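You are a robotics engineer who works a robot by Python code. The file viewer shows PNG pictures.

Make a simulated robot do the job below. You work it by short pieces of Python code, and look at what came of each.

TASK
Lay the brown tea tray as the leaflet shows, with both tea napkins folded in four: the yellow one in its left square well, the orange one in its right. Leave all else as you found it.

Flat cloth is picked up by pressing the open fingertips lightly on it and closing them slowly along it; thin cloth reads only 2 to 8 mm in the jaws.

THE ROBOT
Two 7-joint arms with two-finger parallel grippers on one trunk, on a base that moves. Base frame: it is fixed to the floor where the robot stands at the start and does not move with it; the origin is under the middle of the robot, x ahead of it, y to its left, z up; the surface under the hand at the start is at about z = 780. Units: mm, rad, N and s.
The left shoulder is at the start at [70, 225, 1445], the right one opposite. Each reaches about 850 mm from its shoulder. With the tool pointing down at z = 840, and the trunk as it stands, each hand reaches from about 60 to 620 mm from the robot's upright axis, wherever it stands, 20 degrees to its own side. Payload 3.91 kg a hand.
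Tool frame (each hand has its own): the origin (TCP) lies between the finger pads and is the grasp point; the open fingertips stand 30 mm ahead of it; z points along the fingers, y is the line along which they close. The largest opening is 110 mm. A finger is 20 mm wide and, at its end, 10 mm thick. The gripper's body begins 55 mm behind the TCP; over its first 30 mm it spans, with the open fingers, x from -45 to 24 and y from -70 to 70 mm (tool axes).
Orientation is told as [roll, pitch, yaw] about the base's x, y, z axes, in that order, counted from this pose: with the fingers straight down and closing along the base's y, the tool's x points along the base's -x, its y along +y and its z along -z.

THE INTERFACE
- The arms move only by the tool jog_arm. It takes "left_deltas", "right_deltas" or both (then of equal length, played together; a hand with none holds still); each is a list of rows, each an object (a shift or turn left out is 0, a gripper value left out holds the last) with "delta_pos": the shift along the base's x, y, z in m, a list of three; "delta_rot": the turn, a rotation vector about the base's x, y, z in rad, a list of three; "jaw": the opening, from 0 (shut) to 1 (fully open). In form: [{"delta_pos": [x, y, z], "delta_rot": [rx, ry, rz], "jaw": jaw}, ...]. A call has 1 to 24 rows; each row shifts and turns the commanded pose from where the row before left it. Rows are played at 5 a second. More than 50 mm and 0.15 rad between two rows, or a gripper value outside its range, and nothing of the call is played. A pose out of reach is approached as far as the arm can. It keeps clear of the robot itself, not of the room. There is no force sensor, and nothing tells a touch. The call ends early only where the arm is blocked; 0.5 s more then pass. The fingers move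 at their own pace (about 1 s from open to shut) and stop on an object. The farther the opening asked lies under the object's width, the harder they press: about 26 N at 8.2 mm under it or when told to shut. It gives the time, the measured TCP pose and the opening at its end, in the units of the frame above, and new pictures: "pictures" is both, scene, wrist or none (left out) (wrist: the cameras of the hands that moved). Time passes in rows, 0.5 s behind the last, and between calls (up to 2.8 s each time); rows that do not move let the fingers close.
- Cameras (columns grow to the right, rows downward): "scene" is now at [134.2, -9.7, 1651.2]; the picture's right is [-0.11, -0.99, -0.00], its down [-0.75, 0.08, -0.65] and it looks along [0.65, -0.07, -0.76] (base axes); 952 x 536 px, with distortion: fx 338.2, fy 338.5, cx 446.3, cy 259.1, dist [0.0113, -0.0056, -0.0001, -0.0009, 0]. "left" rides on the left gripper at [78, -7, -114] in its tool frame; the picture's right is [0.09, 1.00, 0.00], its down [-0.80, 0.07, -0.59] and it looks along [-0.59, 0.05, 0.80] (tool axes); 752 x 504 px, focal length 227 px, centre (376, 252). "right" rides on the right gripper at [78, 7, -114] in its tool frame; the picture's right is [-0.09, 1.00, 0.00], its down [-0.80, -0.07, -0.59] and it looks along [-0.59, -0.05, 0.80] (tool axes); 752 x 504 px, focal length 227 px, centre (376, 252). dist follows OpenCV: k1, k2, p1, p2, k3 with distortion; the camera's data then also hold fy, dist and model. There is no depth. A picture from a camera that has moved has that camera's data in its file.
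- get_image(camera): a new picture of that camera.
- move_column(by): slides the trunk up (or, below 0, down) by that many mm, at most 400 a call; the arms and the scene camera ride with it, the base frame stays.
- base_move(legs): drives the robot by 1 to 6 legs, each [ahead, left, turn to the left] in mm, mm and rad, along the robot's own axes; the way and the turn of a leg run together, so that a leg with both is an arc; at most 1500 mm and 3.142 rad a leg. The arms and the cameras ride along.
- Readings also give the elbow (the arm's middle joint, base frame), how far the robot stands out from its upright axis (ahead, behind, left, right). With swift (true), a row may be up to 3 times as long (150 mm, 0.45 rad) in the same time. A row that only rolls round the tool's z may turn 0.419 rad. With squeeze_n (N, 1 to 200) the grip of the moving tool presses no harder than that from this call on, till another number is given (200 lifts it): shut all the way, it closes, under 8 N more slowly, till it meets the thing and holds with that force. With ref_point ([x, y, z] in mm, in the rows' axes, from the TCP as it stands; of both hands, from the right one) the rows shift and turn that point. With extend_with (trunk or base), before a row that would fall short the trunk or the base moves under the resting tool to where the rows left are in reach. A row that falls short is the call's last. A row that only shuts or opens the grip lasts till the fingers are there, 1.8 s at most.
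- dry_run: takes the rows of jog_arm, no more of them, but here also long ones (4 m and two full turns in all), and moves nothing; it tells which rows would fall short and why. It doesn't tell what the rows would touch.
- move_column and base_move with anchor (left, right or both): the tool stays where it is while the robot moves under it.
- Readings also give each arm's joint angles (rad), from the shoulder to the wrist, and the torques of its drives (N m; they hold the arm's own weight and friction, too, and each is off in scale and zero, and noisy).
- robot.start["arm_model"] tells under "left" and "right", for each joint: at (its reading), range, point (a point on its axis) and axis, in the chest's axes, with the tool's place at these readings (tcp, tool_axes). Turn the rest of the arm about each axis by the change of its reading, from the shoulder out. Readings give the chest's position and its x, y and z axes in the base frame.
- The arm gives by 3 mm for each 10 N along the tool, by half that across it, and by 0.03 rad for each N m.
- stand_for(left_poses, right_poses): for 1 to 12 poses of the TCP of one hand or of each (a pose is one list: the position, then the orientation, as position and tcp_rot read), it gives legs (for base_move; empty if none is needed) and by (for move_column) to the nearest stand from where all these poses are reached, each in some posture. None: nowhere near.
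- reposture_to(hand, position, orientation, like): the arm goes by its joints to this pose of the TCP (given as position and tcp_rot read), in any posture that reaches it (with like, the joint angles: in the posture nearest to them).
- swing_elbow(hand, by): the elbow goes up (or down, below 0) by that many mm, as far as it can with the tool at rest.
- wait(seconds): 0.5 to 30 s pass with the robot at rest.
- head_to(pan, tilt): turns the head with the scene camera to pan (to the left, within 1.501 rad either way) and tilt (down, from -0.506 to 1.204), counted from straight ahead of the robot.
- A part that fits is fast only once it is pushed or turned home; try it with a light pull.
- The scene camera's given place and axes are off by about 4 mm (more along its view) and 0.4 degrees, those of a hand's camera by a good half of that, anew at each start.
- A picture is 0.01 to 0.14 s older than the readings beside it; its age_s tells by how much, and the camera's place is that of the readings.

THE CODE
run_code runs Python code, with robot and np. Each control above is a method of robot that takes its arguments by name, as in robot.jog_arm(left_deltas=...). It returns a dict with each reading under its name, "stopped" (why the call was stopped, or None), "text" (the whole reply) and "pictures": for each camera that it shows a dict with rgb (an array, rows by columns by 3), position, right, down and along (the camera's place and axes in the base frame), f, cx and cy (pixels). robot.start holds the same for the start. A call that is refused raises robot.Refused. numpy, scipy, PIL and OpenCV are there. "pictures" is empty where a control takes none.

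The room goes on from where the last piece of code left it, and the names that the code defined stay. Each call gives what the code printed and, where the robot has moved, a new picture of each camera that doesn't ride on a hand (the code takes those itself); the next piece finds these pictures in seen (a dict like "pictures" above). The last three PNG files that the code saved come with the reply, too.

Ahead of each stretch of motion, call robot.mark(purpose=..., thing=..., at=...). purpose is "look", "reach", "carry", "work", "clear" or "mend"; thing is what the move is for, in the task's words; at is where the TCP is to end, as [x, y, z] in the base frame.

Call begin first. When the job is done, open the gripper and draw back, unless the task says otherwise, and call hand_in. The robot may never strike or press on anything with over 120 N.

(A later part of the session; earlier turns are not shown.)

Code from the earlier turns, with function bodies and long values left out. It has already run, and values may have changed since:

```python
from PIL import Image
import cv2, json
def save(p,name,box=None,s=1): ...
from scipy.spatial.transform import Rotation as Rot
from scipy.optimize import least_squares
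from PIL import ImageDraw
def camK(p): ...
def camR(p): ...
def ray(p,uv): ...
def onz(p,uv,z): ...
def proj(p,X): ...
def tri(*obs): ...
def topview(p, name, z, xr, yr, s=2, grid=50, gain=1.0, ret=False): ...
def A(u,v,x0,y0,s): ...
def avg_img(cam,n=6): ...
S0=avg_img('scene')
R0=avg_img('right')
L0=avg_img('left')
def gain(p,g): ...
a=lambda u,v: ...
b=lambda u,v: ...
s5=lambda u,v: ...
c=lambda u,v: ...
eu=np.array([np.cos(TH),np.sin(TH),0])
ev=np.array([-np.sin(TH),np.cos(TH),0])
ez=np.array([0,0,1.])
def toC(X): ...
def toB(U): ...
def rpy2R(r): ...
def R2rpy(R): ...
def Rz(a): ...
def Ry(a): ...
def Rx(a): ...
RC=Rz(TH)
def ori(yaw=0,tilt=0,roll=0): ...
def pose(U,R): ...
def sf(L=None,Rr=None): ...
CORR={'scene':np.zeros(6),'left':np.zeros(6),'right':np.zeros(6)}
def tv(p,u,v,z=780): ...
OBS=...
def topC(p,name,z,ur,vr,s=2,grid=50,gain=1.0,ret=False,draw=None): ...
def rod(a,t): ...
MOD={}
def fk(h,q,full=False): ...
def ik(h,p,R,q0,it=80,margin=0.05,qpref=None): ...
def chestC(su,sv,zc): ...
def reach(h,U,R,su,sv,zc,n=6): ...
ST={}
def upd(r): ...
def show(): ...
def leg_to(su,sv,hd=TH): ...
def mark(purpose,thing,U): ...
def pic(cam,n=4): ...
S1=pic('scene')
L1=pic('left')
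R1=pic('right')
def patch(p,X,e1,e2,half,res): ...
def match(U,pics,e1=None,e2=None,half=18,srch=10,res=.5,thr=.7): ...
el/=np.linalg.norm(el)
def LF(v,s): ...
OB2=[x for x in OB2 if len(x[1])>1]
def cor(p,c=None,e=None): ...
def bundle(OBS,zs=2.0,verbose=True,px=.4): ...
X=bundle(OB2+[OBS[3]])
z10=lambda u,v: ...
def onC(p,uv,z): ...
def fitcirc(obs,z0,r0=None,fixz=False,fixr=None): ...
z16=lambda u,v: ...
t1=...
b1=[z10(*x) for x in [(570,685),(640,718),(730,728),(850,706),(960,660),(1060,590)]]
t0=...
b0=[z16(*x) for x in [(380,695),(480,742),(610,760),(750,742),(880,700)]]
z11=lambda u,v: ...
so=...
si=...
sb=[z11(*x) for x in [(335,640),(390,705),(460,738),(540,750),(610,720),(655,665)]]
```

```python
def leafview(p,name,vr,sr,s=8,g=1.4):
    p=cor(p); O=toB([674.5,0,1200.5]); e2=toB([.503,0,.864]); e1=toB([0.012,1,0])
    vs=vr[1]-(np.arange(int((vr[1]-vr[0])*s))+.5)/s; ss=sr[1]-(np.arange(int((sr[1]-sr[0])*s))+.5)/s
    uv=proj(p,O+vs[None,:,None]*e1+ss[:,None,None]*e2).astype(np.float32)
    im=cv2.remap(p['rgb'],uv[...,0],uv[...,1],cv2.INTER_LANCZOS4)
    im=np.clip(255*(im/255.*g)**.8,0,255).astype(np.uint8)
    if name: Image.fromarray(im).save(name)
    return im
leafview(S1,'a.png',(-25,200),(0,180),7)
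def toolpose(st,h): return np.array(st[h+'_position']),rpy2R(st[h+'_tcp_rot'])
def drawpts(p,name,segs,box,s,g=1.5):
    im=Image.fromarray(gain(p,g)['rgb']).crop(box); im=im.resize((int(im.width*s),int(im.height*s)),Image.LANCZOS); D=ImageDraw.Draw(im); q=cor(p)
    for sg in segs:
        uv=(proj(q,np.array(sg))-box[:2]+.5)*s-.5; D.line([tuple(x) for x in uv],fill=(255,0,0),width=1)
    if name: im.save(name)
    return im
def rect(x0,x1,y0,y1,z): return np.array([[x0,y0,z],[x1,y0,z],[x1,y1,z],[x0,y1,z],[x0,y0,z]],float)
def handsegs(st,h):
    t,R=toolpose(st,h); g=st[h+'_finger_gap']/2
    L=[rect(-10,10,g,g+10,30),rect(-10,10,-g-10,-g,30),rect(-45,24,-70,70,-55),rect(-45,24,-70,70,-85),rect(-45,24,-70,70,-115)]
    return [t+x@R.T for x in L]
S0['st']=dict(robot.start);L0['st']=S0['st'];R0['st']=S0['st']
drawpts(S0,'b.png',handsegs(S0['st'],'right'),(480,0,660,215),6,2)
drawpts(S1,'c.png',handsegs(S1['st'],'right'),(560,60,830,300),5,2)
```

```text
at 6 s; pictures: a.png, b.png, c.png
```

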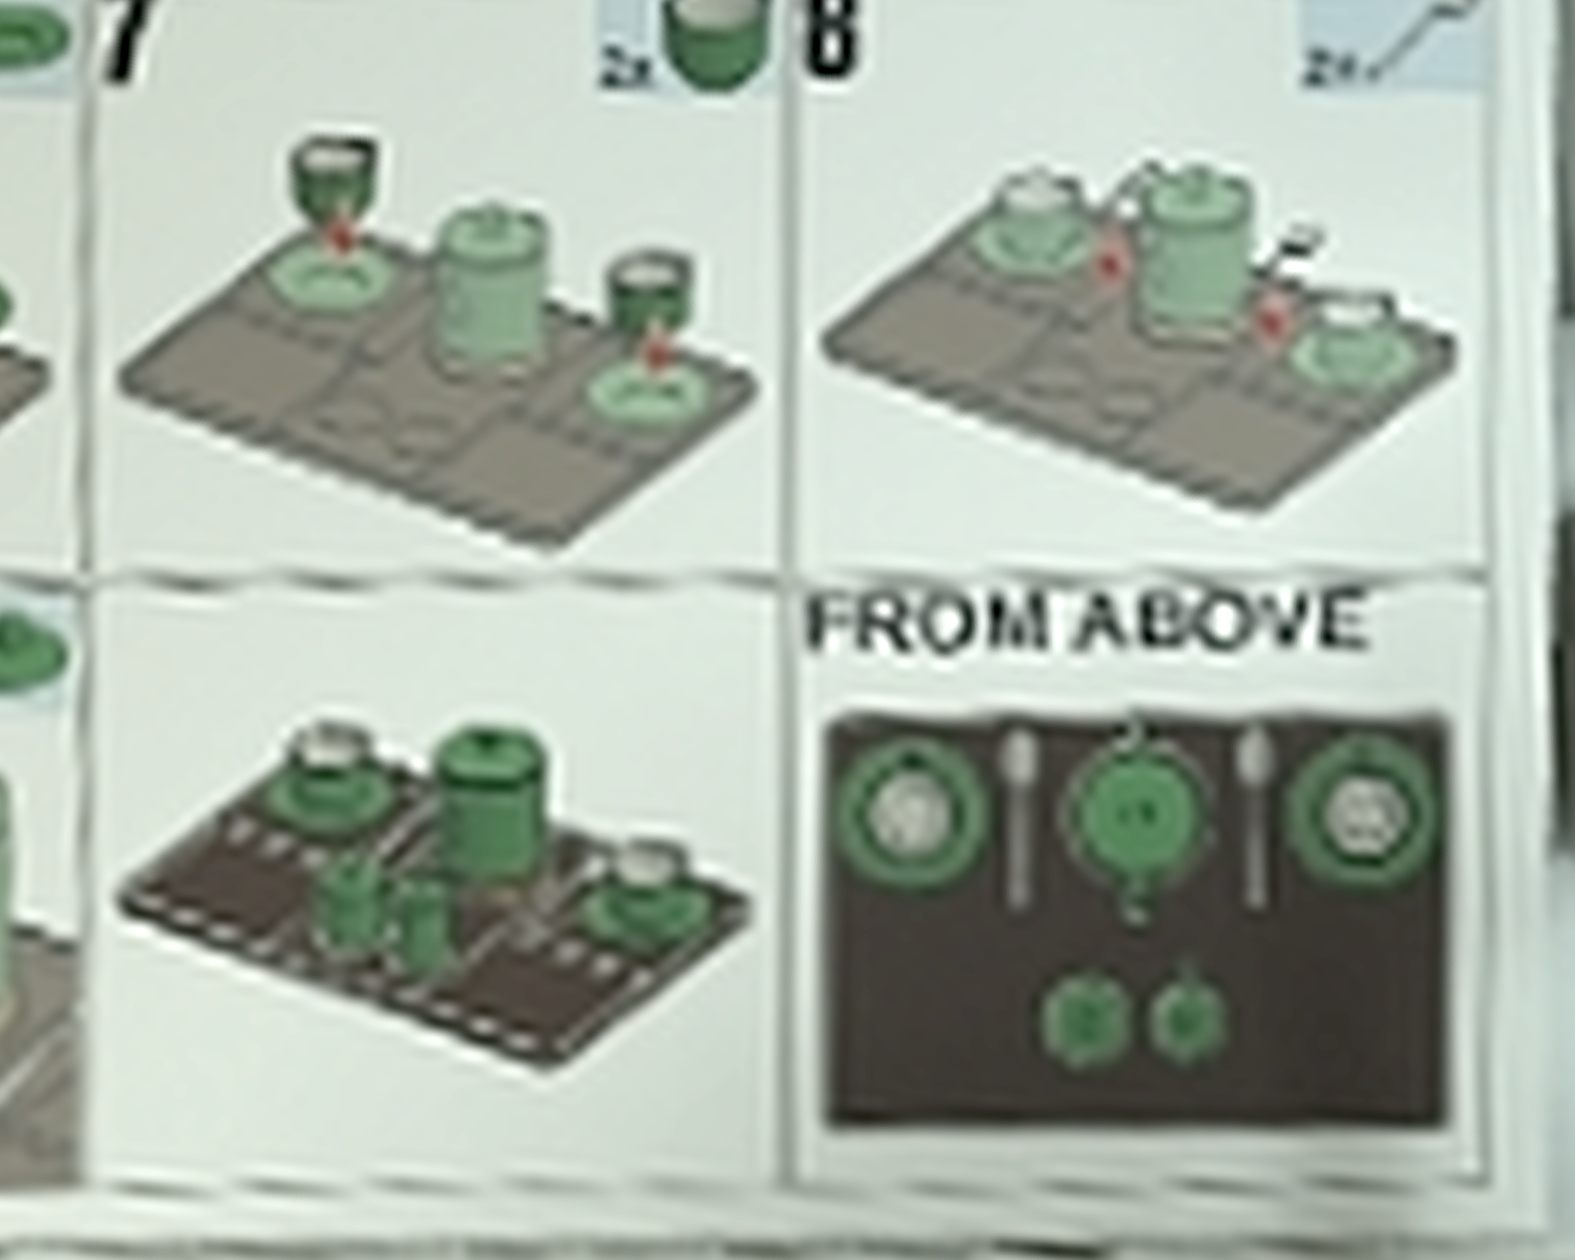

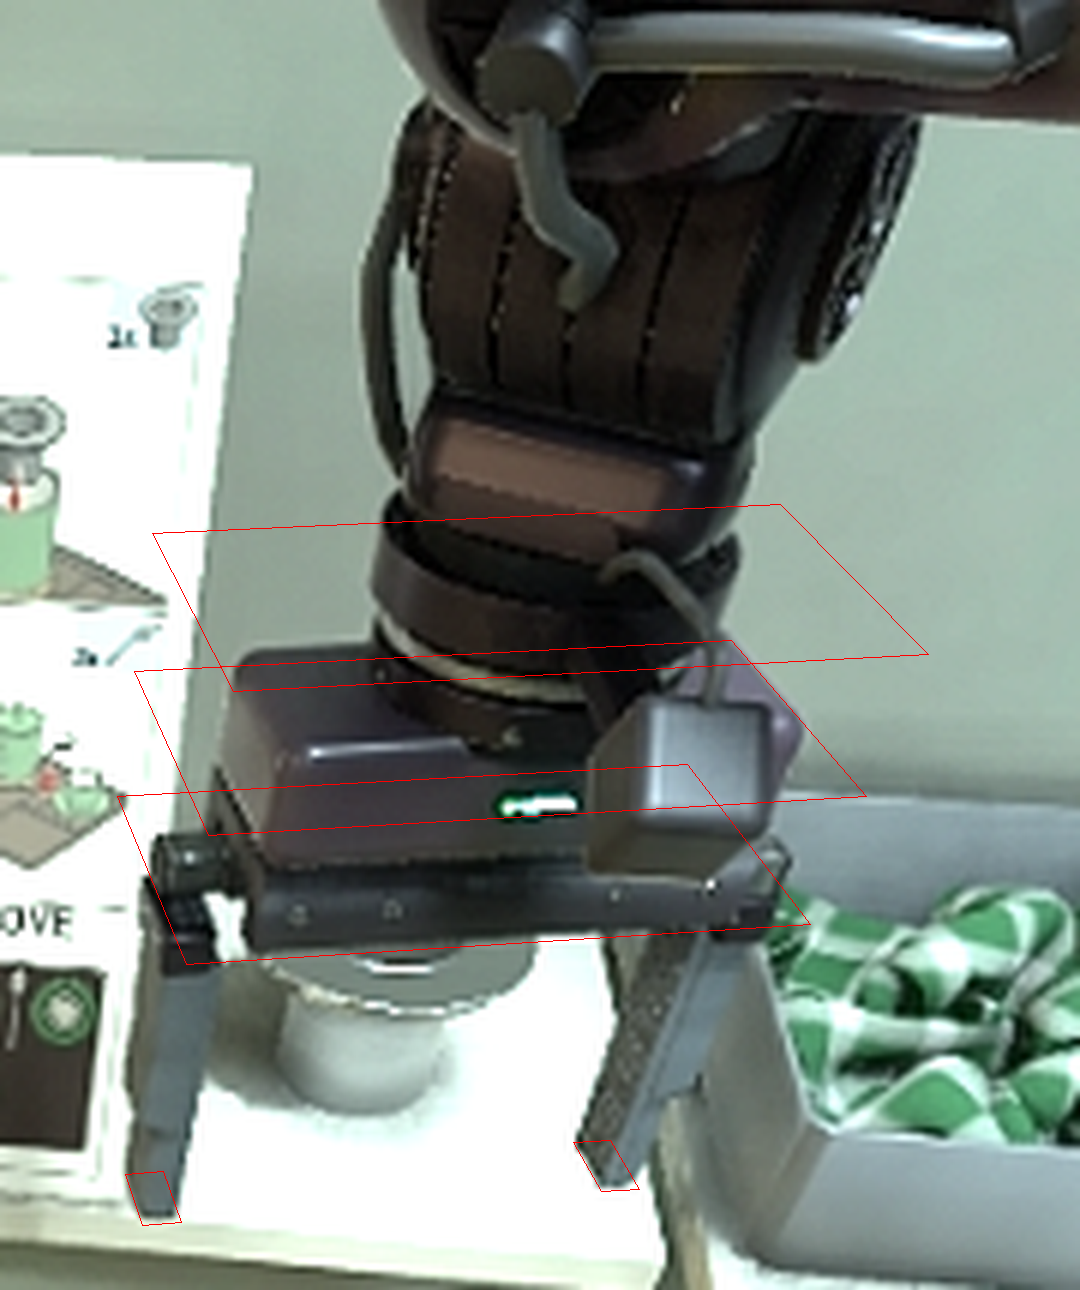

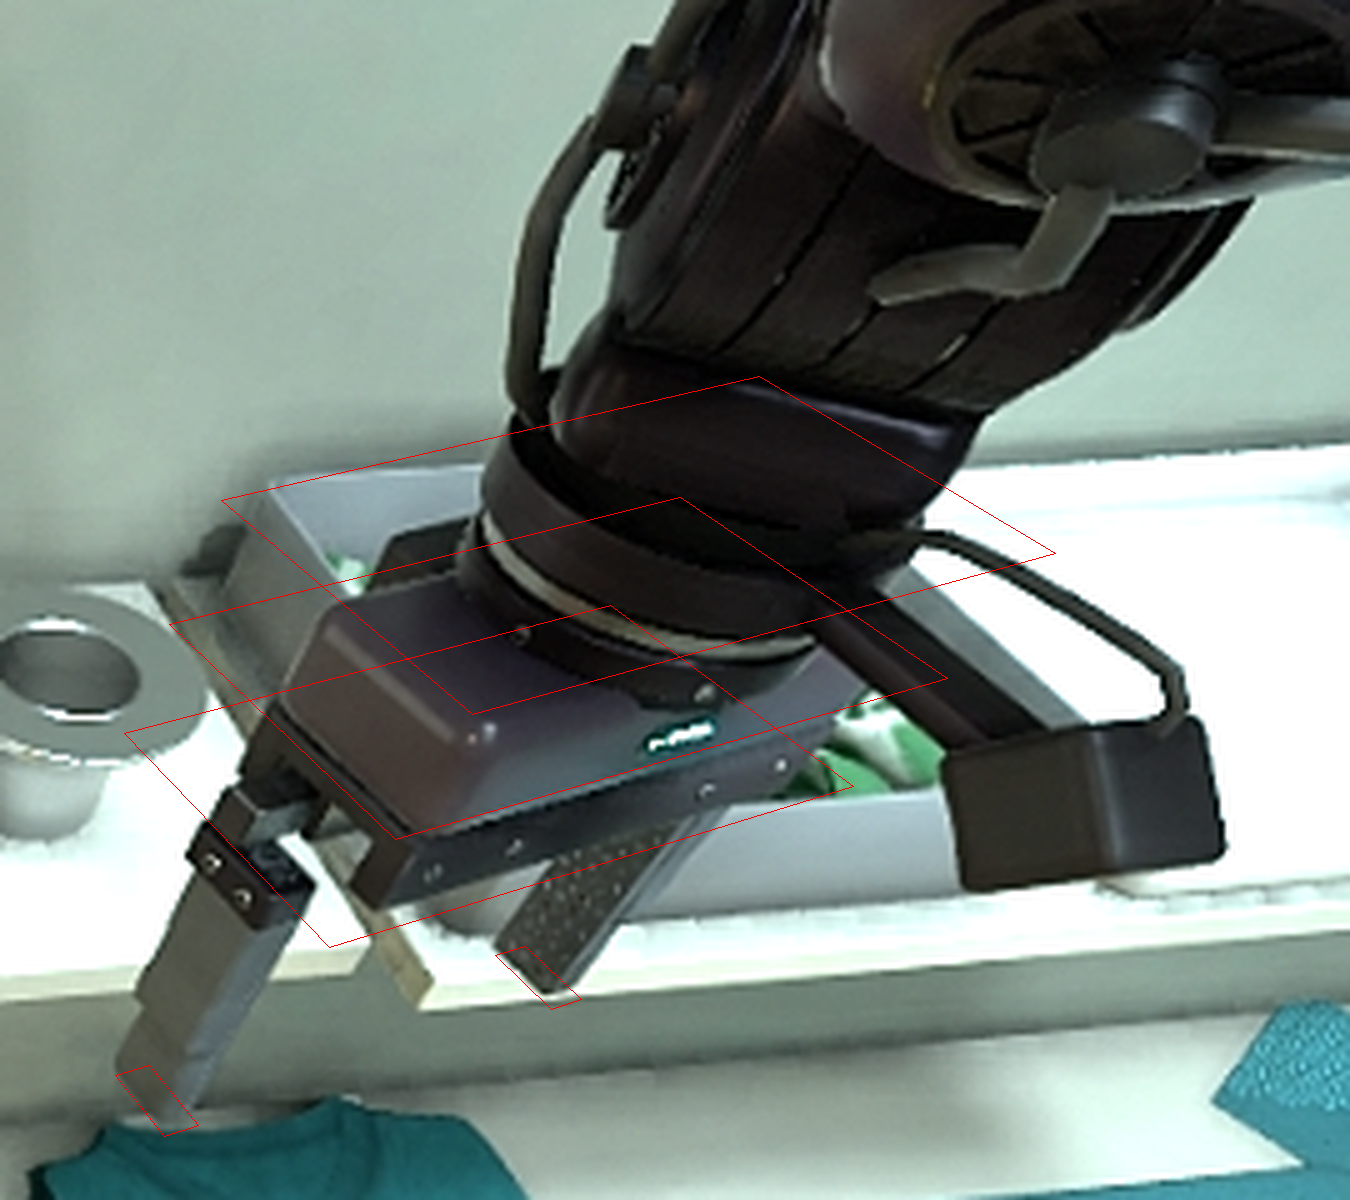

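```python
from scipy.interpolate import PchipInterpolator, CubicSpline
from scipy.spatial.transform import Slerp
CMD={}
def sync(h=None):
    for k in ([h] if h else ['left','right']):
        j=CMD[k][2] if k in CMD else 1.0
        CMD[k]=[toC(ST[k+'_position']),rpy2R(ST[k+'_tcp_rot']),j]
sync()
def _dense(h,wps,vmax,wmax):
    U0,R0_,j0=CMD[h]; Us=[np.array(U0,float)];Rs=[R0_];js=[j0]
    for w in wps:
        Us.append(Us[-1] if w[0] is None else np.array(w[0],float)); Rs.append(w[1] if len(w)>1 and w[1] is not None else Rs[-1]); js.append(w[2]/110 if len(w)>2 and w[2] is not None else js[-1])
    rv=[np.zeros(3)]
    for i in range(1,len(Rs)): rv.append(Rot.from_matrix(Rs[i]@Rs[i-1].T).as_rotvec())
    d=[max(np.linalg.norm(Us[i]-Us[i-1])/vmax,np.linalg.norm(rv[i])/wmax,.05) for i in range(1,len(Us))]
    s=np.r_[0,np.cumsum(d)]
    t=np.linspace(0,s[-1],600)
    Pp=PchipInterpolator(s,np.array(Us))(t) if len(Us)>2 else Us[0]+(Us[1]-Us[0])*(t/s[-1])[:,None]
    RR=Slerp(s,Rot.from_matrix(Rs))(np.clip(t,0,s[-1])); jj=np.interp(t,s,js)
    c=np.maximum(np.linalg.norm(np.diff(Pp,axis=0),axis=1)/vmax,(RR[1:]*RR[:-1].inv()).magnitude()/wmax)+1e-9
    return np.r_[0,np.cumsum(c)],Pp,RR,jj
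def _prof(n):
    w=np.ones(n)
    if n>=6: w[[0,-1]]=.3; w[[1,-2]]=.7
    elif n>=3: w[[0,-1]]=.5
    return np.r_[0,np.cumsum(w)]/w.sum(),w.sum()
def plan(left=None,right=None,v=44,w=.135,nmin=1):
    D={h:_dense(h,wp,v,w) for h,wp in [('left',left),('right',right)] if wp}
    need=max(d[0][-1] for d in D.values()); n=nmin
    while _prof(n)[1]<need: n+=1
    f=_prof(n)[0]; out={}
    for h,(c,Pp,RR,jj) in D.items():
        x=np.interp(f*c[-1],c,np.arange(len(c)))
        Pn=np.stack([np.interp(x,np.arange(len(c)),Pp[:,k]) for k in range(3)],1)
        Rn=Slerp(np.arange(len(c)),RR)(x); jn=np.interp(x,np.arange(len(c)),jj)
        out[h]=dict(P=Pn,R=Rn,j=jn,rows=[dict(delta_pos=[float(a_) for a_ in toB(Pn[i+1]-Pn[i])/1000],delta_rot=[float(a_) for a_ in (Rn[i+1]*Rn[i].inv()).as_rotvec()],jaw=float(np.clip(jn[i+1],0,1))) for i in range(n)])
    return out
def dry(pl):
    n=len(next(iter(pl.values()))['rows']); k=int(np.ceil(n/24))
    kw={}
    for h,d in pl.items():
        idx=sorted(set(list(range(0,n,k))+[n]))
        kw[h+'_deltas']=[dict(delta_pos=[float(a_) for a_ in toB(d['P'][j]-d['P'][i])/1000],delta_rot=[float(a_) for a_ in (d['R'][j]*d['R'][i].inv()).as_rotvec()]) for i,j in zip(idx[:-1],idx[1:])]
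    r=robot.dry_run(**kw); print(n,'rows;',r['text']); return r
def run(pl,quiet=False,**kw):
    n=len(next(iter(pl.values()))['rows']); k=int(np.ceil(n/24)); cuts=np.linspace(0,n,k+1).round().astype(int)
    for i,j in zip(cuts[:-1],cuts[1:]):
        r=upd(robot.jog_arm(**{h+'_deltas':d['rows'][i:j] for h,d in pl.items()},**kw))
        for h,d in pl.items(): CMD[h]=[d['P'][j].copy(),d['R'][j].as_matrix(),float(d['j'][j])]
        if r['stopped']:
            print('STOPPED',r['text']); show()
            for h in pl: sync(h)
            raise RuntimeError('stopped')
    err={h:((toC(ST[h+'_position'])-CMD[h][0]).round(1),np.degrees(RC.T@Rot.from_matrix(rpy2R(ST[h+'_tcp_rot'])@CMD[h][1].T).as_rotvec()).round(2)) for h in pl}
    if not quiet: print('err',err); show()
    if any(np.linalg.norm(e[0])>8 for e in err.values()): print(r['text']); raise RuntimeError('fell short')
    return r
def go(left=None,right=None,v=44,w=.135,nmin=1,**kw): return run(plan(left,right,v,w,nmin),**kw)
pl=plan(left=[([600,430,1160],ori(0,25)),([650,470,1275],ori(0,32)),([745,478,1290],ori(0,25))],right=[([715,-100,1335],ori(0,12))])
dry(pl); print(pl['left']['P'].round())
```

```text
12 rows; left hand would fall short: row 3, 4, 5, 6, 7, 8, 9, 10, 11, 12 (row 3: the arm would meet the robot's body; short by 37.0 mm and 0.087 rad; another posture of the arm reaches the last pose; with extend_with the robot looks for a place from which the rows are in reach)
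[[ 591.  357.  999.]
 [ 592.  362. 1010.]
 [ 592.  375. 1035.]
 [ 593.  393. 1072.]
 [ 596.  409. 1110.]
 [ 599.  425. 1147.]
 [ 604.  439. 1185.]
 [ 615.  452. 1223.]
 [ 632.  464. 1258.]
 [ 664.  473. 1280.]
 [ 704.  477. 1288.]
 [ 733.  478. 1290.]
 [ 745.  478. 1290.]]
at 6 s; pictures: scene
```

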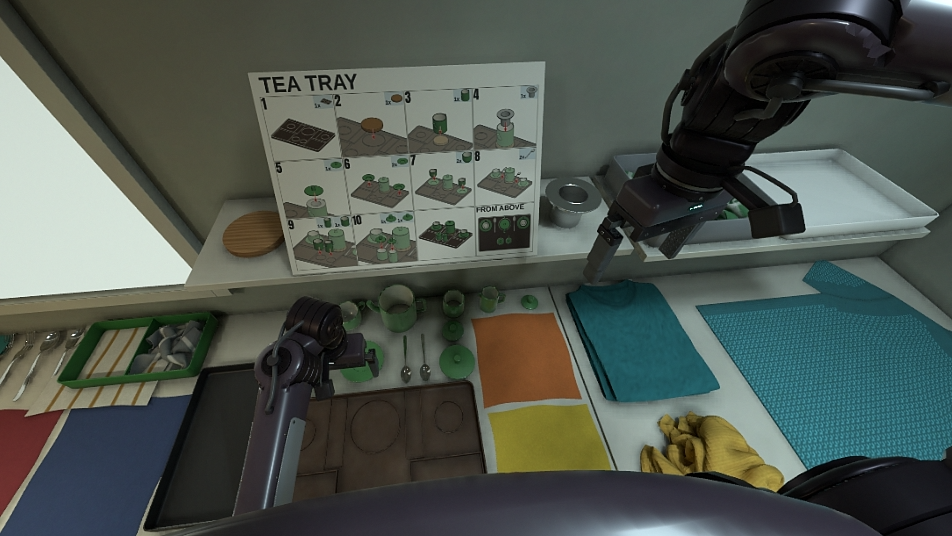

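```python
for wp in [
 [([600,470,1100],ori(0,12)),([640,490,1270],ori(0,30)),([745,478,1290],ori(0,25))],
 [([620,440,1060],ori(0,5)),([625,490,1170],ori(0,20)),([665,490,1280],ori(0,30)),([745,478,1290],ori(0,25))],
 [([620,500,1080],ori(0,5)),([625,540,1200],ori(0,20)),([680,500,1290],ori(0,30)),([745,478,1290],ori(0,25))],
 [([630,420,1060],ori(0,5)),([635,460,1170],ori(0,25)),([665,478,1280],ori(0,38)),([745,478,1290],ori(0,30))],
 ]:
    dry(plan(left=wp))
```

```text
13 rows; left hand would fall short: row 2, 3, 4, 5, 6, 7, 8, 9, 10, 11, 12, 13 (row 2: the arm would meet the robot's body; short by 14.0 mm and 0.017 rad; another posture of the arm reaches the last pose; with extend_with the robot looks for a place from which the rows are in reach)
12 rows; left hand would fall short: row 2, 3, 4, 5, 6, 7, 8, 9, 10, 11, 12 (row 2: the arm would meet the robot's body; short by 20.0 mm and 0.017 rad; another posture of the arm reaches the last pose; with extend_with the robot looks for a place from which the rows are in reach)
14 rows; left hand would fall short: row 2, 3, 4, 5, 6, 7, 8, 9, 10 (row 2: the arm would meet the robot's body; short by 17.0 mm and 0.0 rad; another posture of the arm reaches the last pose; with extend_with the robot looks for a place from which the rows are in reach)
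12 rows; left hand would fall short: row 2, 3, 4, 5, 6, 7, 8, 9, 10, 11, 12 (row 2: the arm would meet the robot's body; short by 17.0 mm and 0.017 rad; another posture of the arm reaches the last pose; with extend_with the robot looks for a place from which the rows are in reach)
at 6 s; pictures: scene
```

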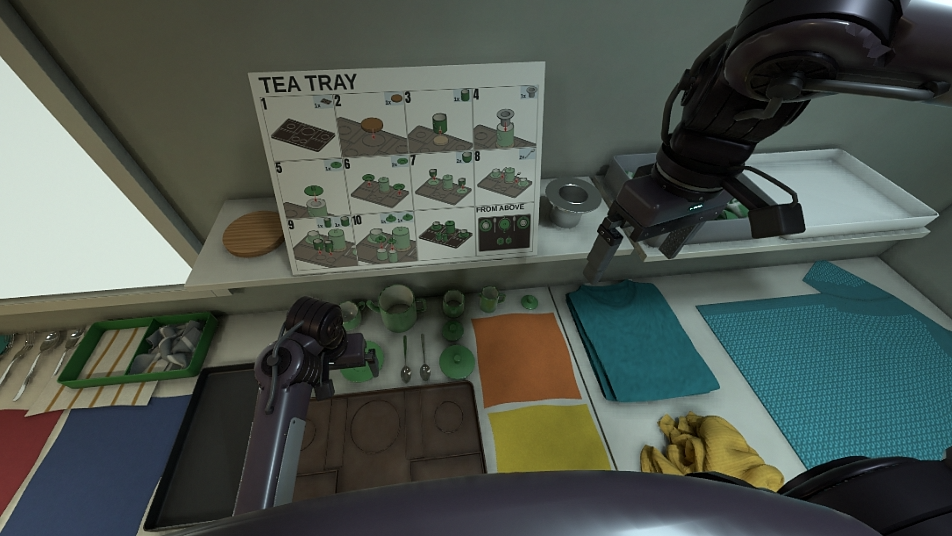

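```python
def chest(st=None):
    st=st or ST; Rc=np.array(st['chest axes']).T; U_,S_,V_=np.linalg.svd(Rc); return np.array(st['chest position']),U_@V_
def fkC(h,q,st=None):
    c,Rc=chest(st); p,R,pts,axs=fk(h,q,True); return toC(c+Rc@p),Rc@R,toC(c+pts@Rc.T)
def swivel(h,q):
    p,R,pts,axs=fk(h,q,True); s_,e_,w_=pts[1],pts[3],pts[5]; n=(w_-s_)/np.linalg.norm(w_-s_)
    dn=-ez+n*n[2]; dn/=np.linalg.norm(dn); o=np.cross(n,dn)*(1 if h=='left' else -1); d=e_-s_
    return np.degrees(np.arctan2(d@o,d@dn))
def iksw(h,U,R,sw,q0=None,st=None,dz=0,w=.3):
    c,Rc=chest(st); p=Rc.T@(toB(U)-c-[0,0,dz]); Rr=Rc.T@R; m=MOD[h]
    q0=np.clip(np.array(q0 if q0 is not None else ST[h+'_joint angles']),m['rng'][:,0]+.021,m['rng'][:,1]-.021)
    def f(q):
        pp,RR=fk(h,q); return np.r_[(p-pp),300*Rot.from_matrix(Rr@RR.T).as_rotvec(),(swivel(h,q)-sw)*w]
    s=least_squares(f,q0,bounds=(m['rng'][:,0]+.02,m['rng'][:,1]-.02)); return s.x,float(np.linalg.norm(s.fun[:6]))
q0=np.array(ST['left_joint angles']); print(swivel('left',q0),swivel('right',ST['right_joint angles']))
for sw in [20,35,50]:
    for U,R in [([655,478,1280],ori(0,30)),([745,478,1290],ori(0,25)),([780,478,1235],ori(0,25)),([545,322,825],ori(0,25))]:
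        q,e=iksw('left',U,R,sw); print(sw,U,q.round(2),round(e,1),fkC('left',q)[2][3].round())
q1,e=iksw('left',[655,478,1280],ori(0,30),40)
for t in np.linspace(0,1,11):
    p,R,pts=fkC('left',q0+(q1-q0)*t); print(p.round(),(p+30*(RC.T@R)[:,2]).round(),pts[5].round())
```

```text
-5.240328803652717 118.42067626733055
20 [655, 478, 1280] [ 0.23  0.06  0.12  2.28  0.22 -1.99 -0.29] 7.0 [ 336.  441. 1159.]
20 [745, 478, 1290] [ 0.53  0.07  0.09  1.9   0.15 -1.99 -0.23] 5.7 [ 417.  444. 1198.]
20 [780, 478, 1235] [ 0.66  0.34 -0.36  1.61  1.26 -1.99 -0.93] 0.0 [ 438.  515. 1232.]
20 [545, 322, 825] [-0.18  0.37 -0.72  1.51  0.24 -0.81  0.61] 0.0 [ 212.  516. 1163.]
35 [655, 478, 1280] [ 0.22  0.11  0.08  2.28  0.31 -1.99 -0.33] 8.0 [ 334.  456. 1160.]
35 [745, 478, 1290] [ 0.53  0.1   0.06  1.89  0.23 -1.99 -0.27] 6.4 [ 417.  452. 1199.]
35 [780, 478, 1235] [ 0.66  0.35 -0.36  1.61  1.26 -1.99 -0.93] 0.5 [ 438.  515. 1233.]
35 [545, 322, 825] [-0.03  0.5  -0.95  1.52  0.18 -0.84  0.9 ] 0.0 [ 252.  551. 1175.]
50 [655, 478, 1280] [ 0.22  0.16  0.05  2.28  0.39 -1.99 -0.35] 9.0 [ 333.  468. 1161.]
50 [745, 478, 1290] [ 0.53  0.12  0.03  1.89  0.28 -1.99 -0.3 ] 7.2 [ 416.  458. 1199.]
50 [780, 478, 1235] [ 0.66  0.35 -0.36  1.61  1.26 -1.99 -0.93] 1.0 [ 438.  516. 1233.]
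50 [545, 322, 825] [ 0.16  0.6  -1.21  1.52  0.09 -0.87  1.21] 0.0 [ 298.  575. 1193.]
[ 588.  358. 1002.] [588. 358. 972.] [ 588.  358. 1192.]
[ 606.  375. 1027.] [607. 376. 997.] [ 596.  372. 1217.]
[ 620.  391. 1053.] [ 623.  392. 1024.] [ 601.  387. 1242.]
[ 633.  406. 1081.] [ 637.  407. 1051.] [ 604.  400. 1268.]
[ 642.  420. 1108.] [ 648.  421. 1079.] [ 605.  413. 1294.]
[ 650.  433. 1136.] [ 657.  434. 1107.] [ 603.  425. 1320.]
[ 655.  444. 1165.] [ 664.  445. 1136.] [ 598.  437. 1346.]
[ 658.  454. 1193.] [ 669.  455. 1165.] [ 592.  448. 1370.]
[ 660.  463. 1221.] [ 672.  464. 1193.] [ 583.  458. 1394.]
[ 659.  471. 1248.] [ 673.  472. 1221.] [ 571.  468. 1417.]
[ 657.  477. 1275.] [ 672.  478. 1249.] [ 558.  476. 1438.]
at 6 s; pictures: none, as the robot has not moved
```

```python
for U,R in [([650,478,1275],ori(0,45)),([720,478,1250],ori(0,40)),([770,478,1233],ori(0,40)),([640,478,1270],ori(0,40)),([600,440,1150],ori(0,40)),([530,322,825],ori(0,40))]:
    q,e=iksw('left',U,R,25); print(U,q.round(2),round(e,1),fkC('left',q)[2][3].round())
q1,e=iksw('left',[645,478,1275],ori(0,45),25)
for t in np.linspace(0,1,11):
    p,R,pts=fkC('left',q0+(q1-q0)*t); print(p.round(),(p+30*(RC.T@R)[:,2]).round(),pts[5].round())
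```

```text
[650, 478, 1275] [ 0.16  0.47 -0.22  2.36  1.31 -1.81 -0.84] 0.0 [ 312.  553. 1184.]
[720, 478, 1250] [ 0.4   0.39 -0.3   2.02  1.45 -1.84 -1.02] 0.2 [ 374.  530. 1196.]
[770, 478, 1233] [ 0.5   0.13 -0.15  1.8   1.45 -1.66 -1.27] 1.7 [ 408.  455. 1194.]
[640, 478, 1270] [ 0.14  0.47 -0.18  2.37  1.13 -1.89 -0.69] 0.0 [ 305.  554. 1183.]
[600, 440, 1150] [-0.23  0.37  0.22  2.37 -1.29 -1.16  1.43] 0.0 [ 204.  534. 1171.]
[530, 322, 825] [-0.15  0.46 -1.02  1.46  0.6  -0.55  0.66] 0.0 [ 219.  538. 1171.]
[ 588.  358. 1002.] [588. 358. 972.] [ 588.  358. 1192.]
[ 607.  380. 1027.] [609. 380. 997.] [ 594.  376. 1217.]
[ 622.  400. 1054.] [ 626.  401. 1025.] [ 597.  393. 1243.]
[ 635.  417. 1083.] [ 641.  418. 1053.] [ 596.  409. 1269.]
[ 644.  432. 1112.] [ 652.  434. 1083.] [ 592.  423. 1294.]
[ 650.  445. 1141.] [ 661.  447. 1113.] [ 584.  435. 1319.]
[ 654.  456. 1170.] [ 666.  457. 1143.] [ 573.  447. 1342.]
[ 655.  464. 1198.] [ 670.  466. 1172.] [ 560.  456. 1363.]
[ 653.  471. 1225.] [ 671.  472. 1201.] [ 545.  465. 1381.]
[ 650.  475. 1251.] [ 669.  476. 1228.] [ 528.  472. 1397.]
[ 645.  478. 1275.] [ 666.  478. 1254.] [ 511.  478. 1409.]
at 6 s; pictures: none, as the robot has not moved
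```

```python
U0=CMD['left'][0]
for nm,wp in [('up',[(U0+[0,0,100],ori())]),('left',[(U0+[0,120,0],ori())]),('fwd',[(U0+[60,0,0],ori())]),('tilt',[(U0,ori(0,30))]),('tilt yaw-',[(U0,ori(-25,30))]),('tilt yaw+',[(U0,ori(25,30))]),('left up',[(U0+[0,120,60],ori())]),('fwd left up',[(U0+[40,120,60],ori())]),('down',[(U0+[0,0,-80],ori())])]:
    print(nm,end=': '); dry(plan(left=wp))
```

```text
up: 4 rows; left hand would fall short: row 1, 2, 3, 4 (row 1: the arm would meet the robot's body; short by 17.0 mm and 0.0 rad; another posture of the arm reaches the last pose; with extend_with the robot looks for a place from which the rows are in reach)
left: 4 rows; left hand would fall short: row 2, 3, 4 (row 2: the arm would meet the robot's body; short by 30.0 mm and 0.0 rad; another posture of the arm reaches the last pose; with extend_with the robot looks for a place from which the rows are in reach)
fwd: 2 rows; every row is in reach
tilt: 5 rows; every row is in reach
tilt yaw-: 8 rows; every row is in reach
tilt yaw+: 8 rows; every row is in reach
left up: 5 rows; left hand would fall short: row 2, 3, 4, 5 (row 2: the arm would meet the robot's body; short by 34.0 mm and 0.0 rad; another posture of the arm reaches the last pose; with extend_with the robot looks for a place from which the rows are in reach)
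fwd left up: 5 rows; left hand would fall short: row 2, 3, 4, 5 (row 2: the arm would meet the robot's body; short by 35.0 mm and 0.0 rad; another posture of the arm reaches the last pose; with extend_with the robot looks for a place from which the rows are in reach)
down: 2 rows; every row is in reach
at 6 s; pictures: scene
```

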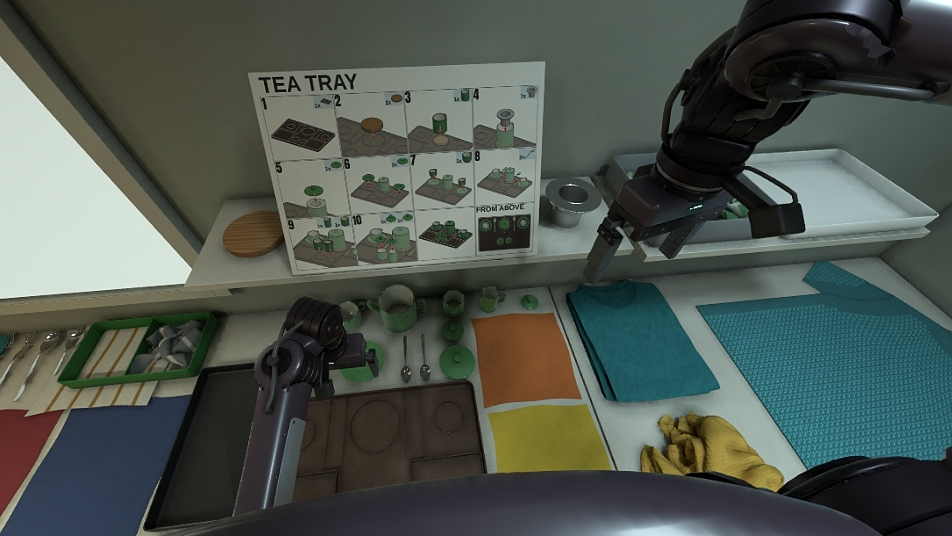

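```python
for wp in [
 [([615,385,1040],ori(0,22)),([625,445,1170],ori(0,48)),([655,478,1265],ori(0,52)),([725,478,1262],ori(0,42))],
 [([615,385,1040],ori(0,22)),([625,445,1170],ori(0,48)),([655,478,1265],ori(0,52)),([725,478,1262],ori(0,42)),([770,478,1232],ori(0,40)),([765,478,1260],ori(0,40)),([650,470,1260],ori(0,50)),([590,430,1100],ori(0,40)),([530,322,830],ori(0,40))],
 [([615,385,1040],ori(0,22)),([625,445,1170],ori(0,48)),([655,478,1265],ori(0,52)),([725,478,1262],ori(0,45)),([770,478,1232],ori(0,45)),([765,478,1250],ori(0,45)),([630,470,1250],ori(0,50)),([590,430,1100],ori(0,45)),([530,322,830],ori(0,45))],
 ]:
    dry(plan(left=wp))
dry(plan(right=[([715,-100,1335],ori(0,12)),([762,-104,1283],ori(0,12)),([755,-104,1310],ori(0,12)),([600,-100,1310],ori(0,12)),([560,0,1100],ori(0,12)),([540,322,930],ori(0,12))]))
dry(plan(right=[([715,-100,1335],ori(0,0)),([767,-104,1283],ori(0,0)),([760,-104,1310],ori(0,0)),([600,-100,1310],ori(0,0)),([560,0,1100],ori(0,0)),([540,322,930],ori(0,0))]))
```

```text
13 rows; left hand would fall short: row 9 (row 9: the arm would meet the robot's body; short by 16.0 mm and 0.0 rad; another posture of the arm reaches the last pose; with extend_with the robot looks for a place from which the rows are in reach)
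28 rows; left hand would fall short: row 5 (row 5: the arm would meet the robot's body; short by 70.0 mm and 0.035 rad; another posture of the arm reaches the last pose; with extend_with the robot looks for a place from which the rows are in reach)
28 rows; left hand would fall short: row 5 (row 5: the arm would meet the robot's body; short by 68.0 mm and 0.035 rad; another posture of the arm reaches the last pose; with extend_with the robot looks for a place from which the rows are in reach)
26 rows; right hand would fall short: row 13 (row 13: the arm would meet the other arm; short by 29.0 mm and 0.0 rad; the last pose is in reach with the trunk moved by -350.0 mm; with extend_with the robot looks for a place from which the rows are in reach)
26 rows; right hand would fall short: row 12, 13 (row 12: the arm would meet the other arm; short by 11.0 mm and 0.0 rad; the last pose is in reach with the trunk moved by -350.0 mm; with extend_with the robot looks for a place from which the rows are in reach)
at 6 s; pictures: scene
```

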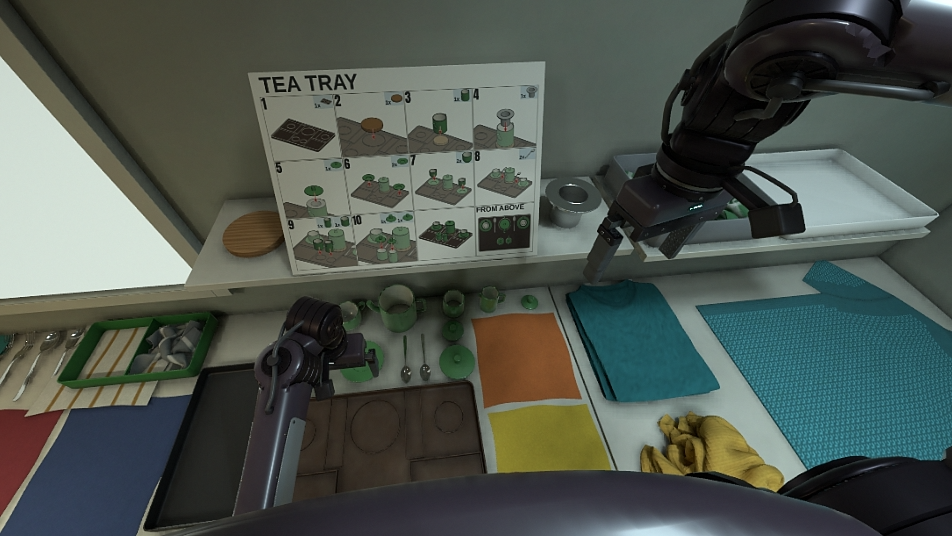

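```python
def dryw(h,wps):
    U,R,_=CMD[h]; rows=[]
    for w in wps:
        U2=np.array(w[0],float);R2=w[1]
        rows.append(dict(delta_pos=[float(x) for x in toB(U2-U)/1000],delta_rot=[float(x) for x in Rot.from_matrix(R2@R.T).as_rotvec()])); U,R=U2,R2
    r=robot.dry_run(**{h+'_deltas':rows}); print(r['text']); return r
IN=[([615,385,1040],ori(0,22)),([630,445,1170],ori(0,52)),([645,470,1240],ori(0,60)),([680,478,1262],ori(0,56)),([725,478,1258],ori(0,42))]
for back in [
 [([770,478,1232],ori(0,40)),([765,478,1260],ori(0,42)),([680,485,1262],ori(0,54)),([610,500,1245],ori(0,64)),([585,480,1170],ori(0,58)),([560,400,1000],ori(0,40)),([530,322,830],ori(0,40))],
 [([770,478,1232],ori(0,40)),([765,478,1260],ori(0,42)),([680,500,1262],ori(5,54)),([600,540,1245],ori(20,62)),([585,500,1150],ori(10,55)),([560,400,1000],ori(0,40)),([530,322,830],ori(0,40))],
 ]:
    dryw('left',IN+back)
```

```text
left hand would fall short: row 9, 11, 12 (row 9: joint 4 at its end (1 is at the shoulder); short by 25.0 mm and 0.052 rad; another posture of the arm reaches the last pose; with extend_with the robot looks for a place from which the rows are in reach)
left hand would fall short: row 9, 10 (row 9: joint 4 at its end (1 is at the shoulder); short by 34.0 mm and 0.105 rad; another posture of the arm reaches the last pose; with extend_with the robot looks for a place from which the rows are in reach)
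at 6 s; pictures: scene
```

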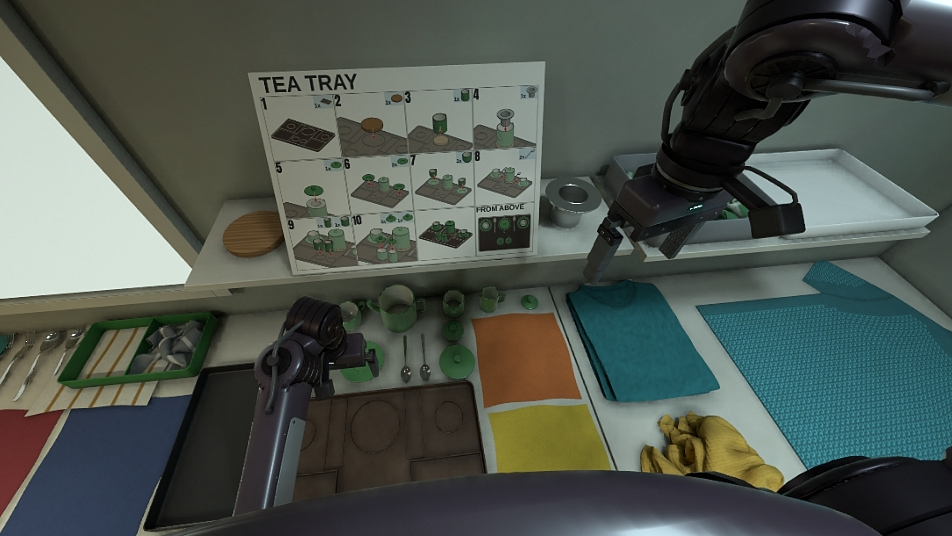

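```python
G=[([770,478,1232],ori(0,40)),([765,485,1258],ori(0,42))]
for back in [
 [([700,550,1255],ori(0,48)),([630,625,1240],ori(5,52)),([600,600,1150],ori(5,45)),([570,450,1000],ori(0,40)),([530,322,830],ori(0,40))],
 [([700,550,1255],ori(10,48)),([640,630,1240],ori(25,50)),([610,600,1150],ori(20,45)),([570,450,1000],ori(0,40)),([530,322,830],ori(0,40))],
 [([700,530,1255],ori(0,48)),([615,590,1235],ori(0,54)),([595,570,1150],ori(0,45)),([570,450,1000],ori(0,40)),([530,322,830],ori(0,40))],
 ]:
    dryw('left',IN+G+back)
```

```text
every row is in reach
every row is in reach
every row is in reach
at 6 s; pictures: scene
```

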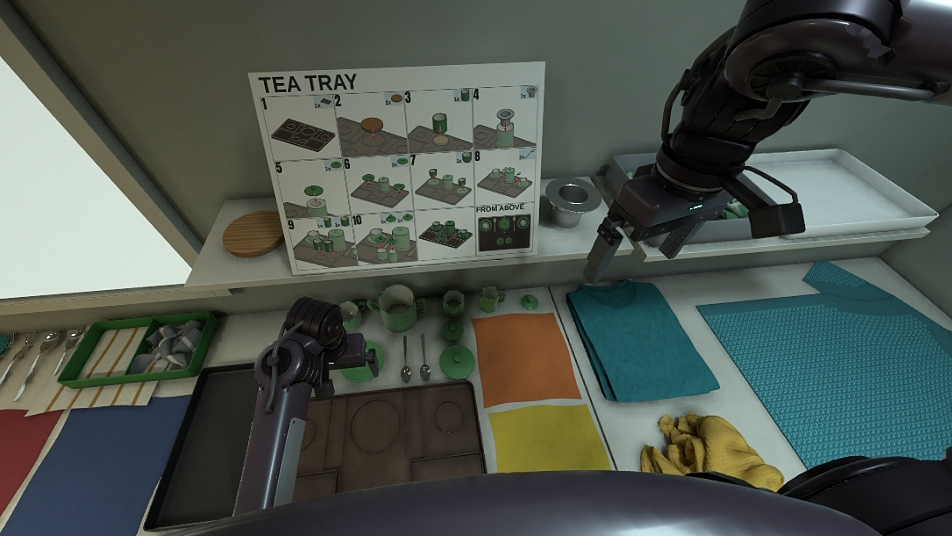

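```python
def boxpts(x0,x1,y0,y1,z0,z1,d=8):
    g=[np.linspace(a_,b_,max(2,int(np.ceil((b_-a_)/d))+1)) for a_,b_ in[(x0,x1),(y0,y1),(z0,z1)]]
    return np.stack(np.meshgrid(*g),-1).reshape(-1,3)
def handpts(h,gap):
    g=gap/2; cy=-7 if h=='left' else 7
    a_=np.linspace(0,2*np.pi,16,endpoint=False)
    wr=np.array([[r*np.cos(t),r*np.sin(t),z] for z,r in[(-100,42),(-120,42),(-140,42),(-165,55),(-190,60),(-215,55),(-235,35)] for t in a_])
    return {'finger':np.r_[boxpts(-10,10,g,g+10,0,30,5),boxpts(-10,10,-g-10,-g,0,30,5),boxpts(-11,11,g,g+15,-60,0),boxpts(-11,11,-g-15,-g,-60,0)],
            'body':np.r_[boxpts(-24,24,-60,60,-100,-55),boxpts(-45,-24,-35,35,-100,-55)],'cam':boxpts(66,112,cy-18,cy+18,-150,-104),'wrist':wr}
def sd_box(P_,lo,hi):
    d=np.maximum(np.array(lo)-P_,P_-np.array(hi)); return np.linalg.norm(np.maximum(d,0),axis=-1)+np.minimum(d.max(-1),0)
def sd_cyl(P_,u,v,r,z0,z1):
    d=np.stack([np.hypot(P_[...,0]-u,P_[...,1]-v)-r,np.maximum(z0-P_[...,2],P_[...,2]-z1)],-1); return np.linalg.norm(np.maximum(d,0),axis=-1)+np.minimum(d.max(-1),0)
def sd_leaf(P_):
    Q=P_-[677,0,1200]; L=np.stack([Q@[.864,0,-.503],Q[...,1],Q@[.503,0,.864]],-1); return sd_box(L,[-3,-23,0],[6,398,303])
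OBST={'shelf':lambda P_:sd_box(P_,[675,-203,1180],[900,569,1200]),'shelf2':lambda P_:sd_box(P_,[650,-1000,1180],[900,-210,1290]),'leaflet':sd_leaf,'wall':lambda P_:891-P_[...,0],'counter':lambda P_:P_[...,2]-780,
      'tray':lambda P_:sd_box(P_,[300,78,780],[624,574,784]),'blacktray':lambda P_:sd_box(P_,[392,583,780],[730,770,805])}
def clear(h,pl,held=None,lim=30,skip=()):
    d=pl[h]; n=len(d['P']); t=np.linspace(0,n-1,3*n); Pp=np.stack([np.interp(t,np.arange(n),d['P'][:,k]) for k in range(3)],1); RR=Slerp(np.arange(n),d['R'])(t).as_matrix(); jj=np.interp(t,np.arange(n),d['j'])
    best={}
    for p_,R_,j_,tt in zip(Pp,RR,jj,t):
        hp=handpts(h,j_*110)
        if held is not None: hp['held']=held
        for k,X_ in hp.items():
            W=p_+X_@(RC.T@R_).T
            for o,f in OBST.items():
                if o in skip: continue
                m=f(W).min()
                if m<best.get((k,o),(lim,))[0]: best[(k,o)]=(round(float(m),1),round(float(tt),1))
    print(h,'clearances',sorted(best.items(),key=lambda x:x[1][0]))
pl=plan(left=[([612,385,1040],ori(0,22)),([622,460,1170],ori(0,52)),([640,495,1240],ori(0,58)),([680,488,1262],ori(0,55)),([722,480,1262],ori(0,42))],right=[([665,-104,1338],ori()),([755,-106,1322],ori())])
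clear('left',pl);clear('right',pl); r=dry(pl)
if 'every row is in reach' in r['text']:
    mark('reach','trivet (left hand) and strainer (right hand)',[722,480,1262]); run(pl)
    S2=pic('scene');L2=pic('left');R2=pic('right')
    save(gain(L2,1.3),'b.png',None,2); save(gain(R2,1.3),'c.png',None,2)
```

```text
left clearances [(('finger', 'leaflet'), (12.0, 14.0)), (('finger', 'shelf'), (15.2, 9.2)), (('wrist', 'shelf'), (23.0, 0.0)), (('wrist', 'leaflet'), (25.8, 0.0))]
right clearances [(('finger', 'leaflet'), (12.9, 12.1)), (('body', 'leaflet'), (23.0, 14.0))]
14 rows; every row is in reach
err {'left': (array([0.7, 0.4, 0.6]), array([ 0.04, -0.17, -0.03])), 'right': (array([ 0.1, -0.5,  1.1]), array([0.23, 0.  , 0.11]))}
left C [ 722.7  480.4 1262.6] z [ 0.671  0.    -0.741] y [0.    1.    0.001] gap 109.9 q [ 0.68  1.02 -0.39  2.06 -1.46 -0.7   2.12] elb [ 371.  670. 1333.]
right C [ 755.1 -106.5 1323.1] z [-0.     0.004 -1.   ] y [-0.002  1.     0.004] gap 109.8 q [ 2.31  0.51 -2.47  1.3  -1.29  0.73  2.17] elb [ 456. -167. 1617.]
base [175.7 195.3   0. ] -0.1 chest z 1445.4 t 10.4 stopped None
at 10 s; pictures: scene, b.png, c.png
```

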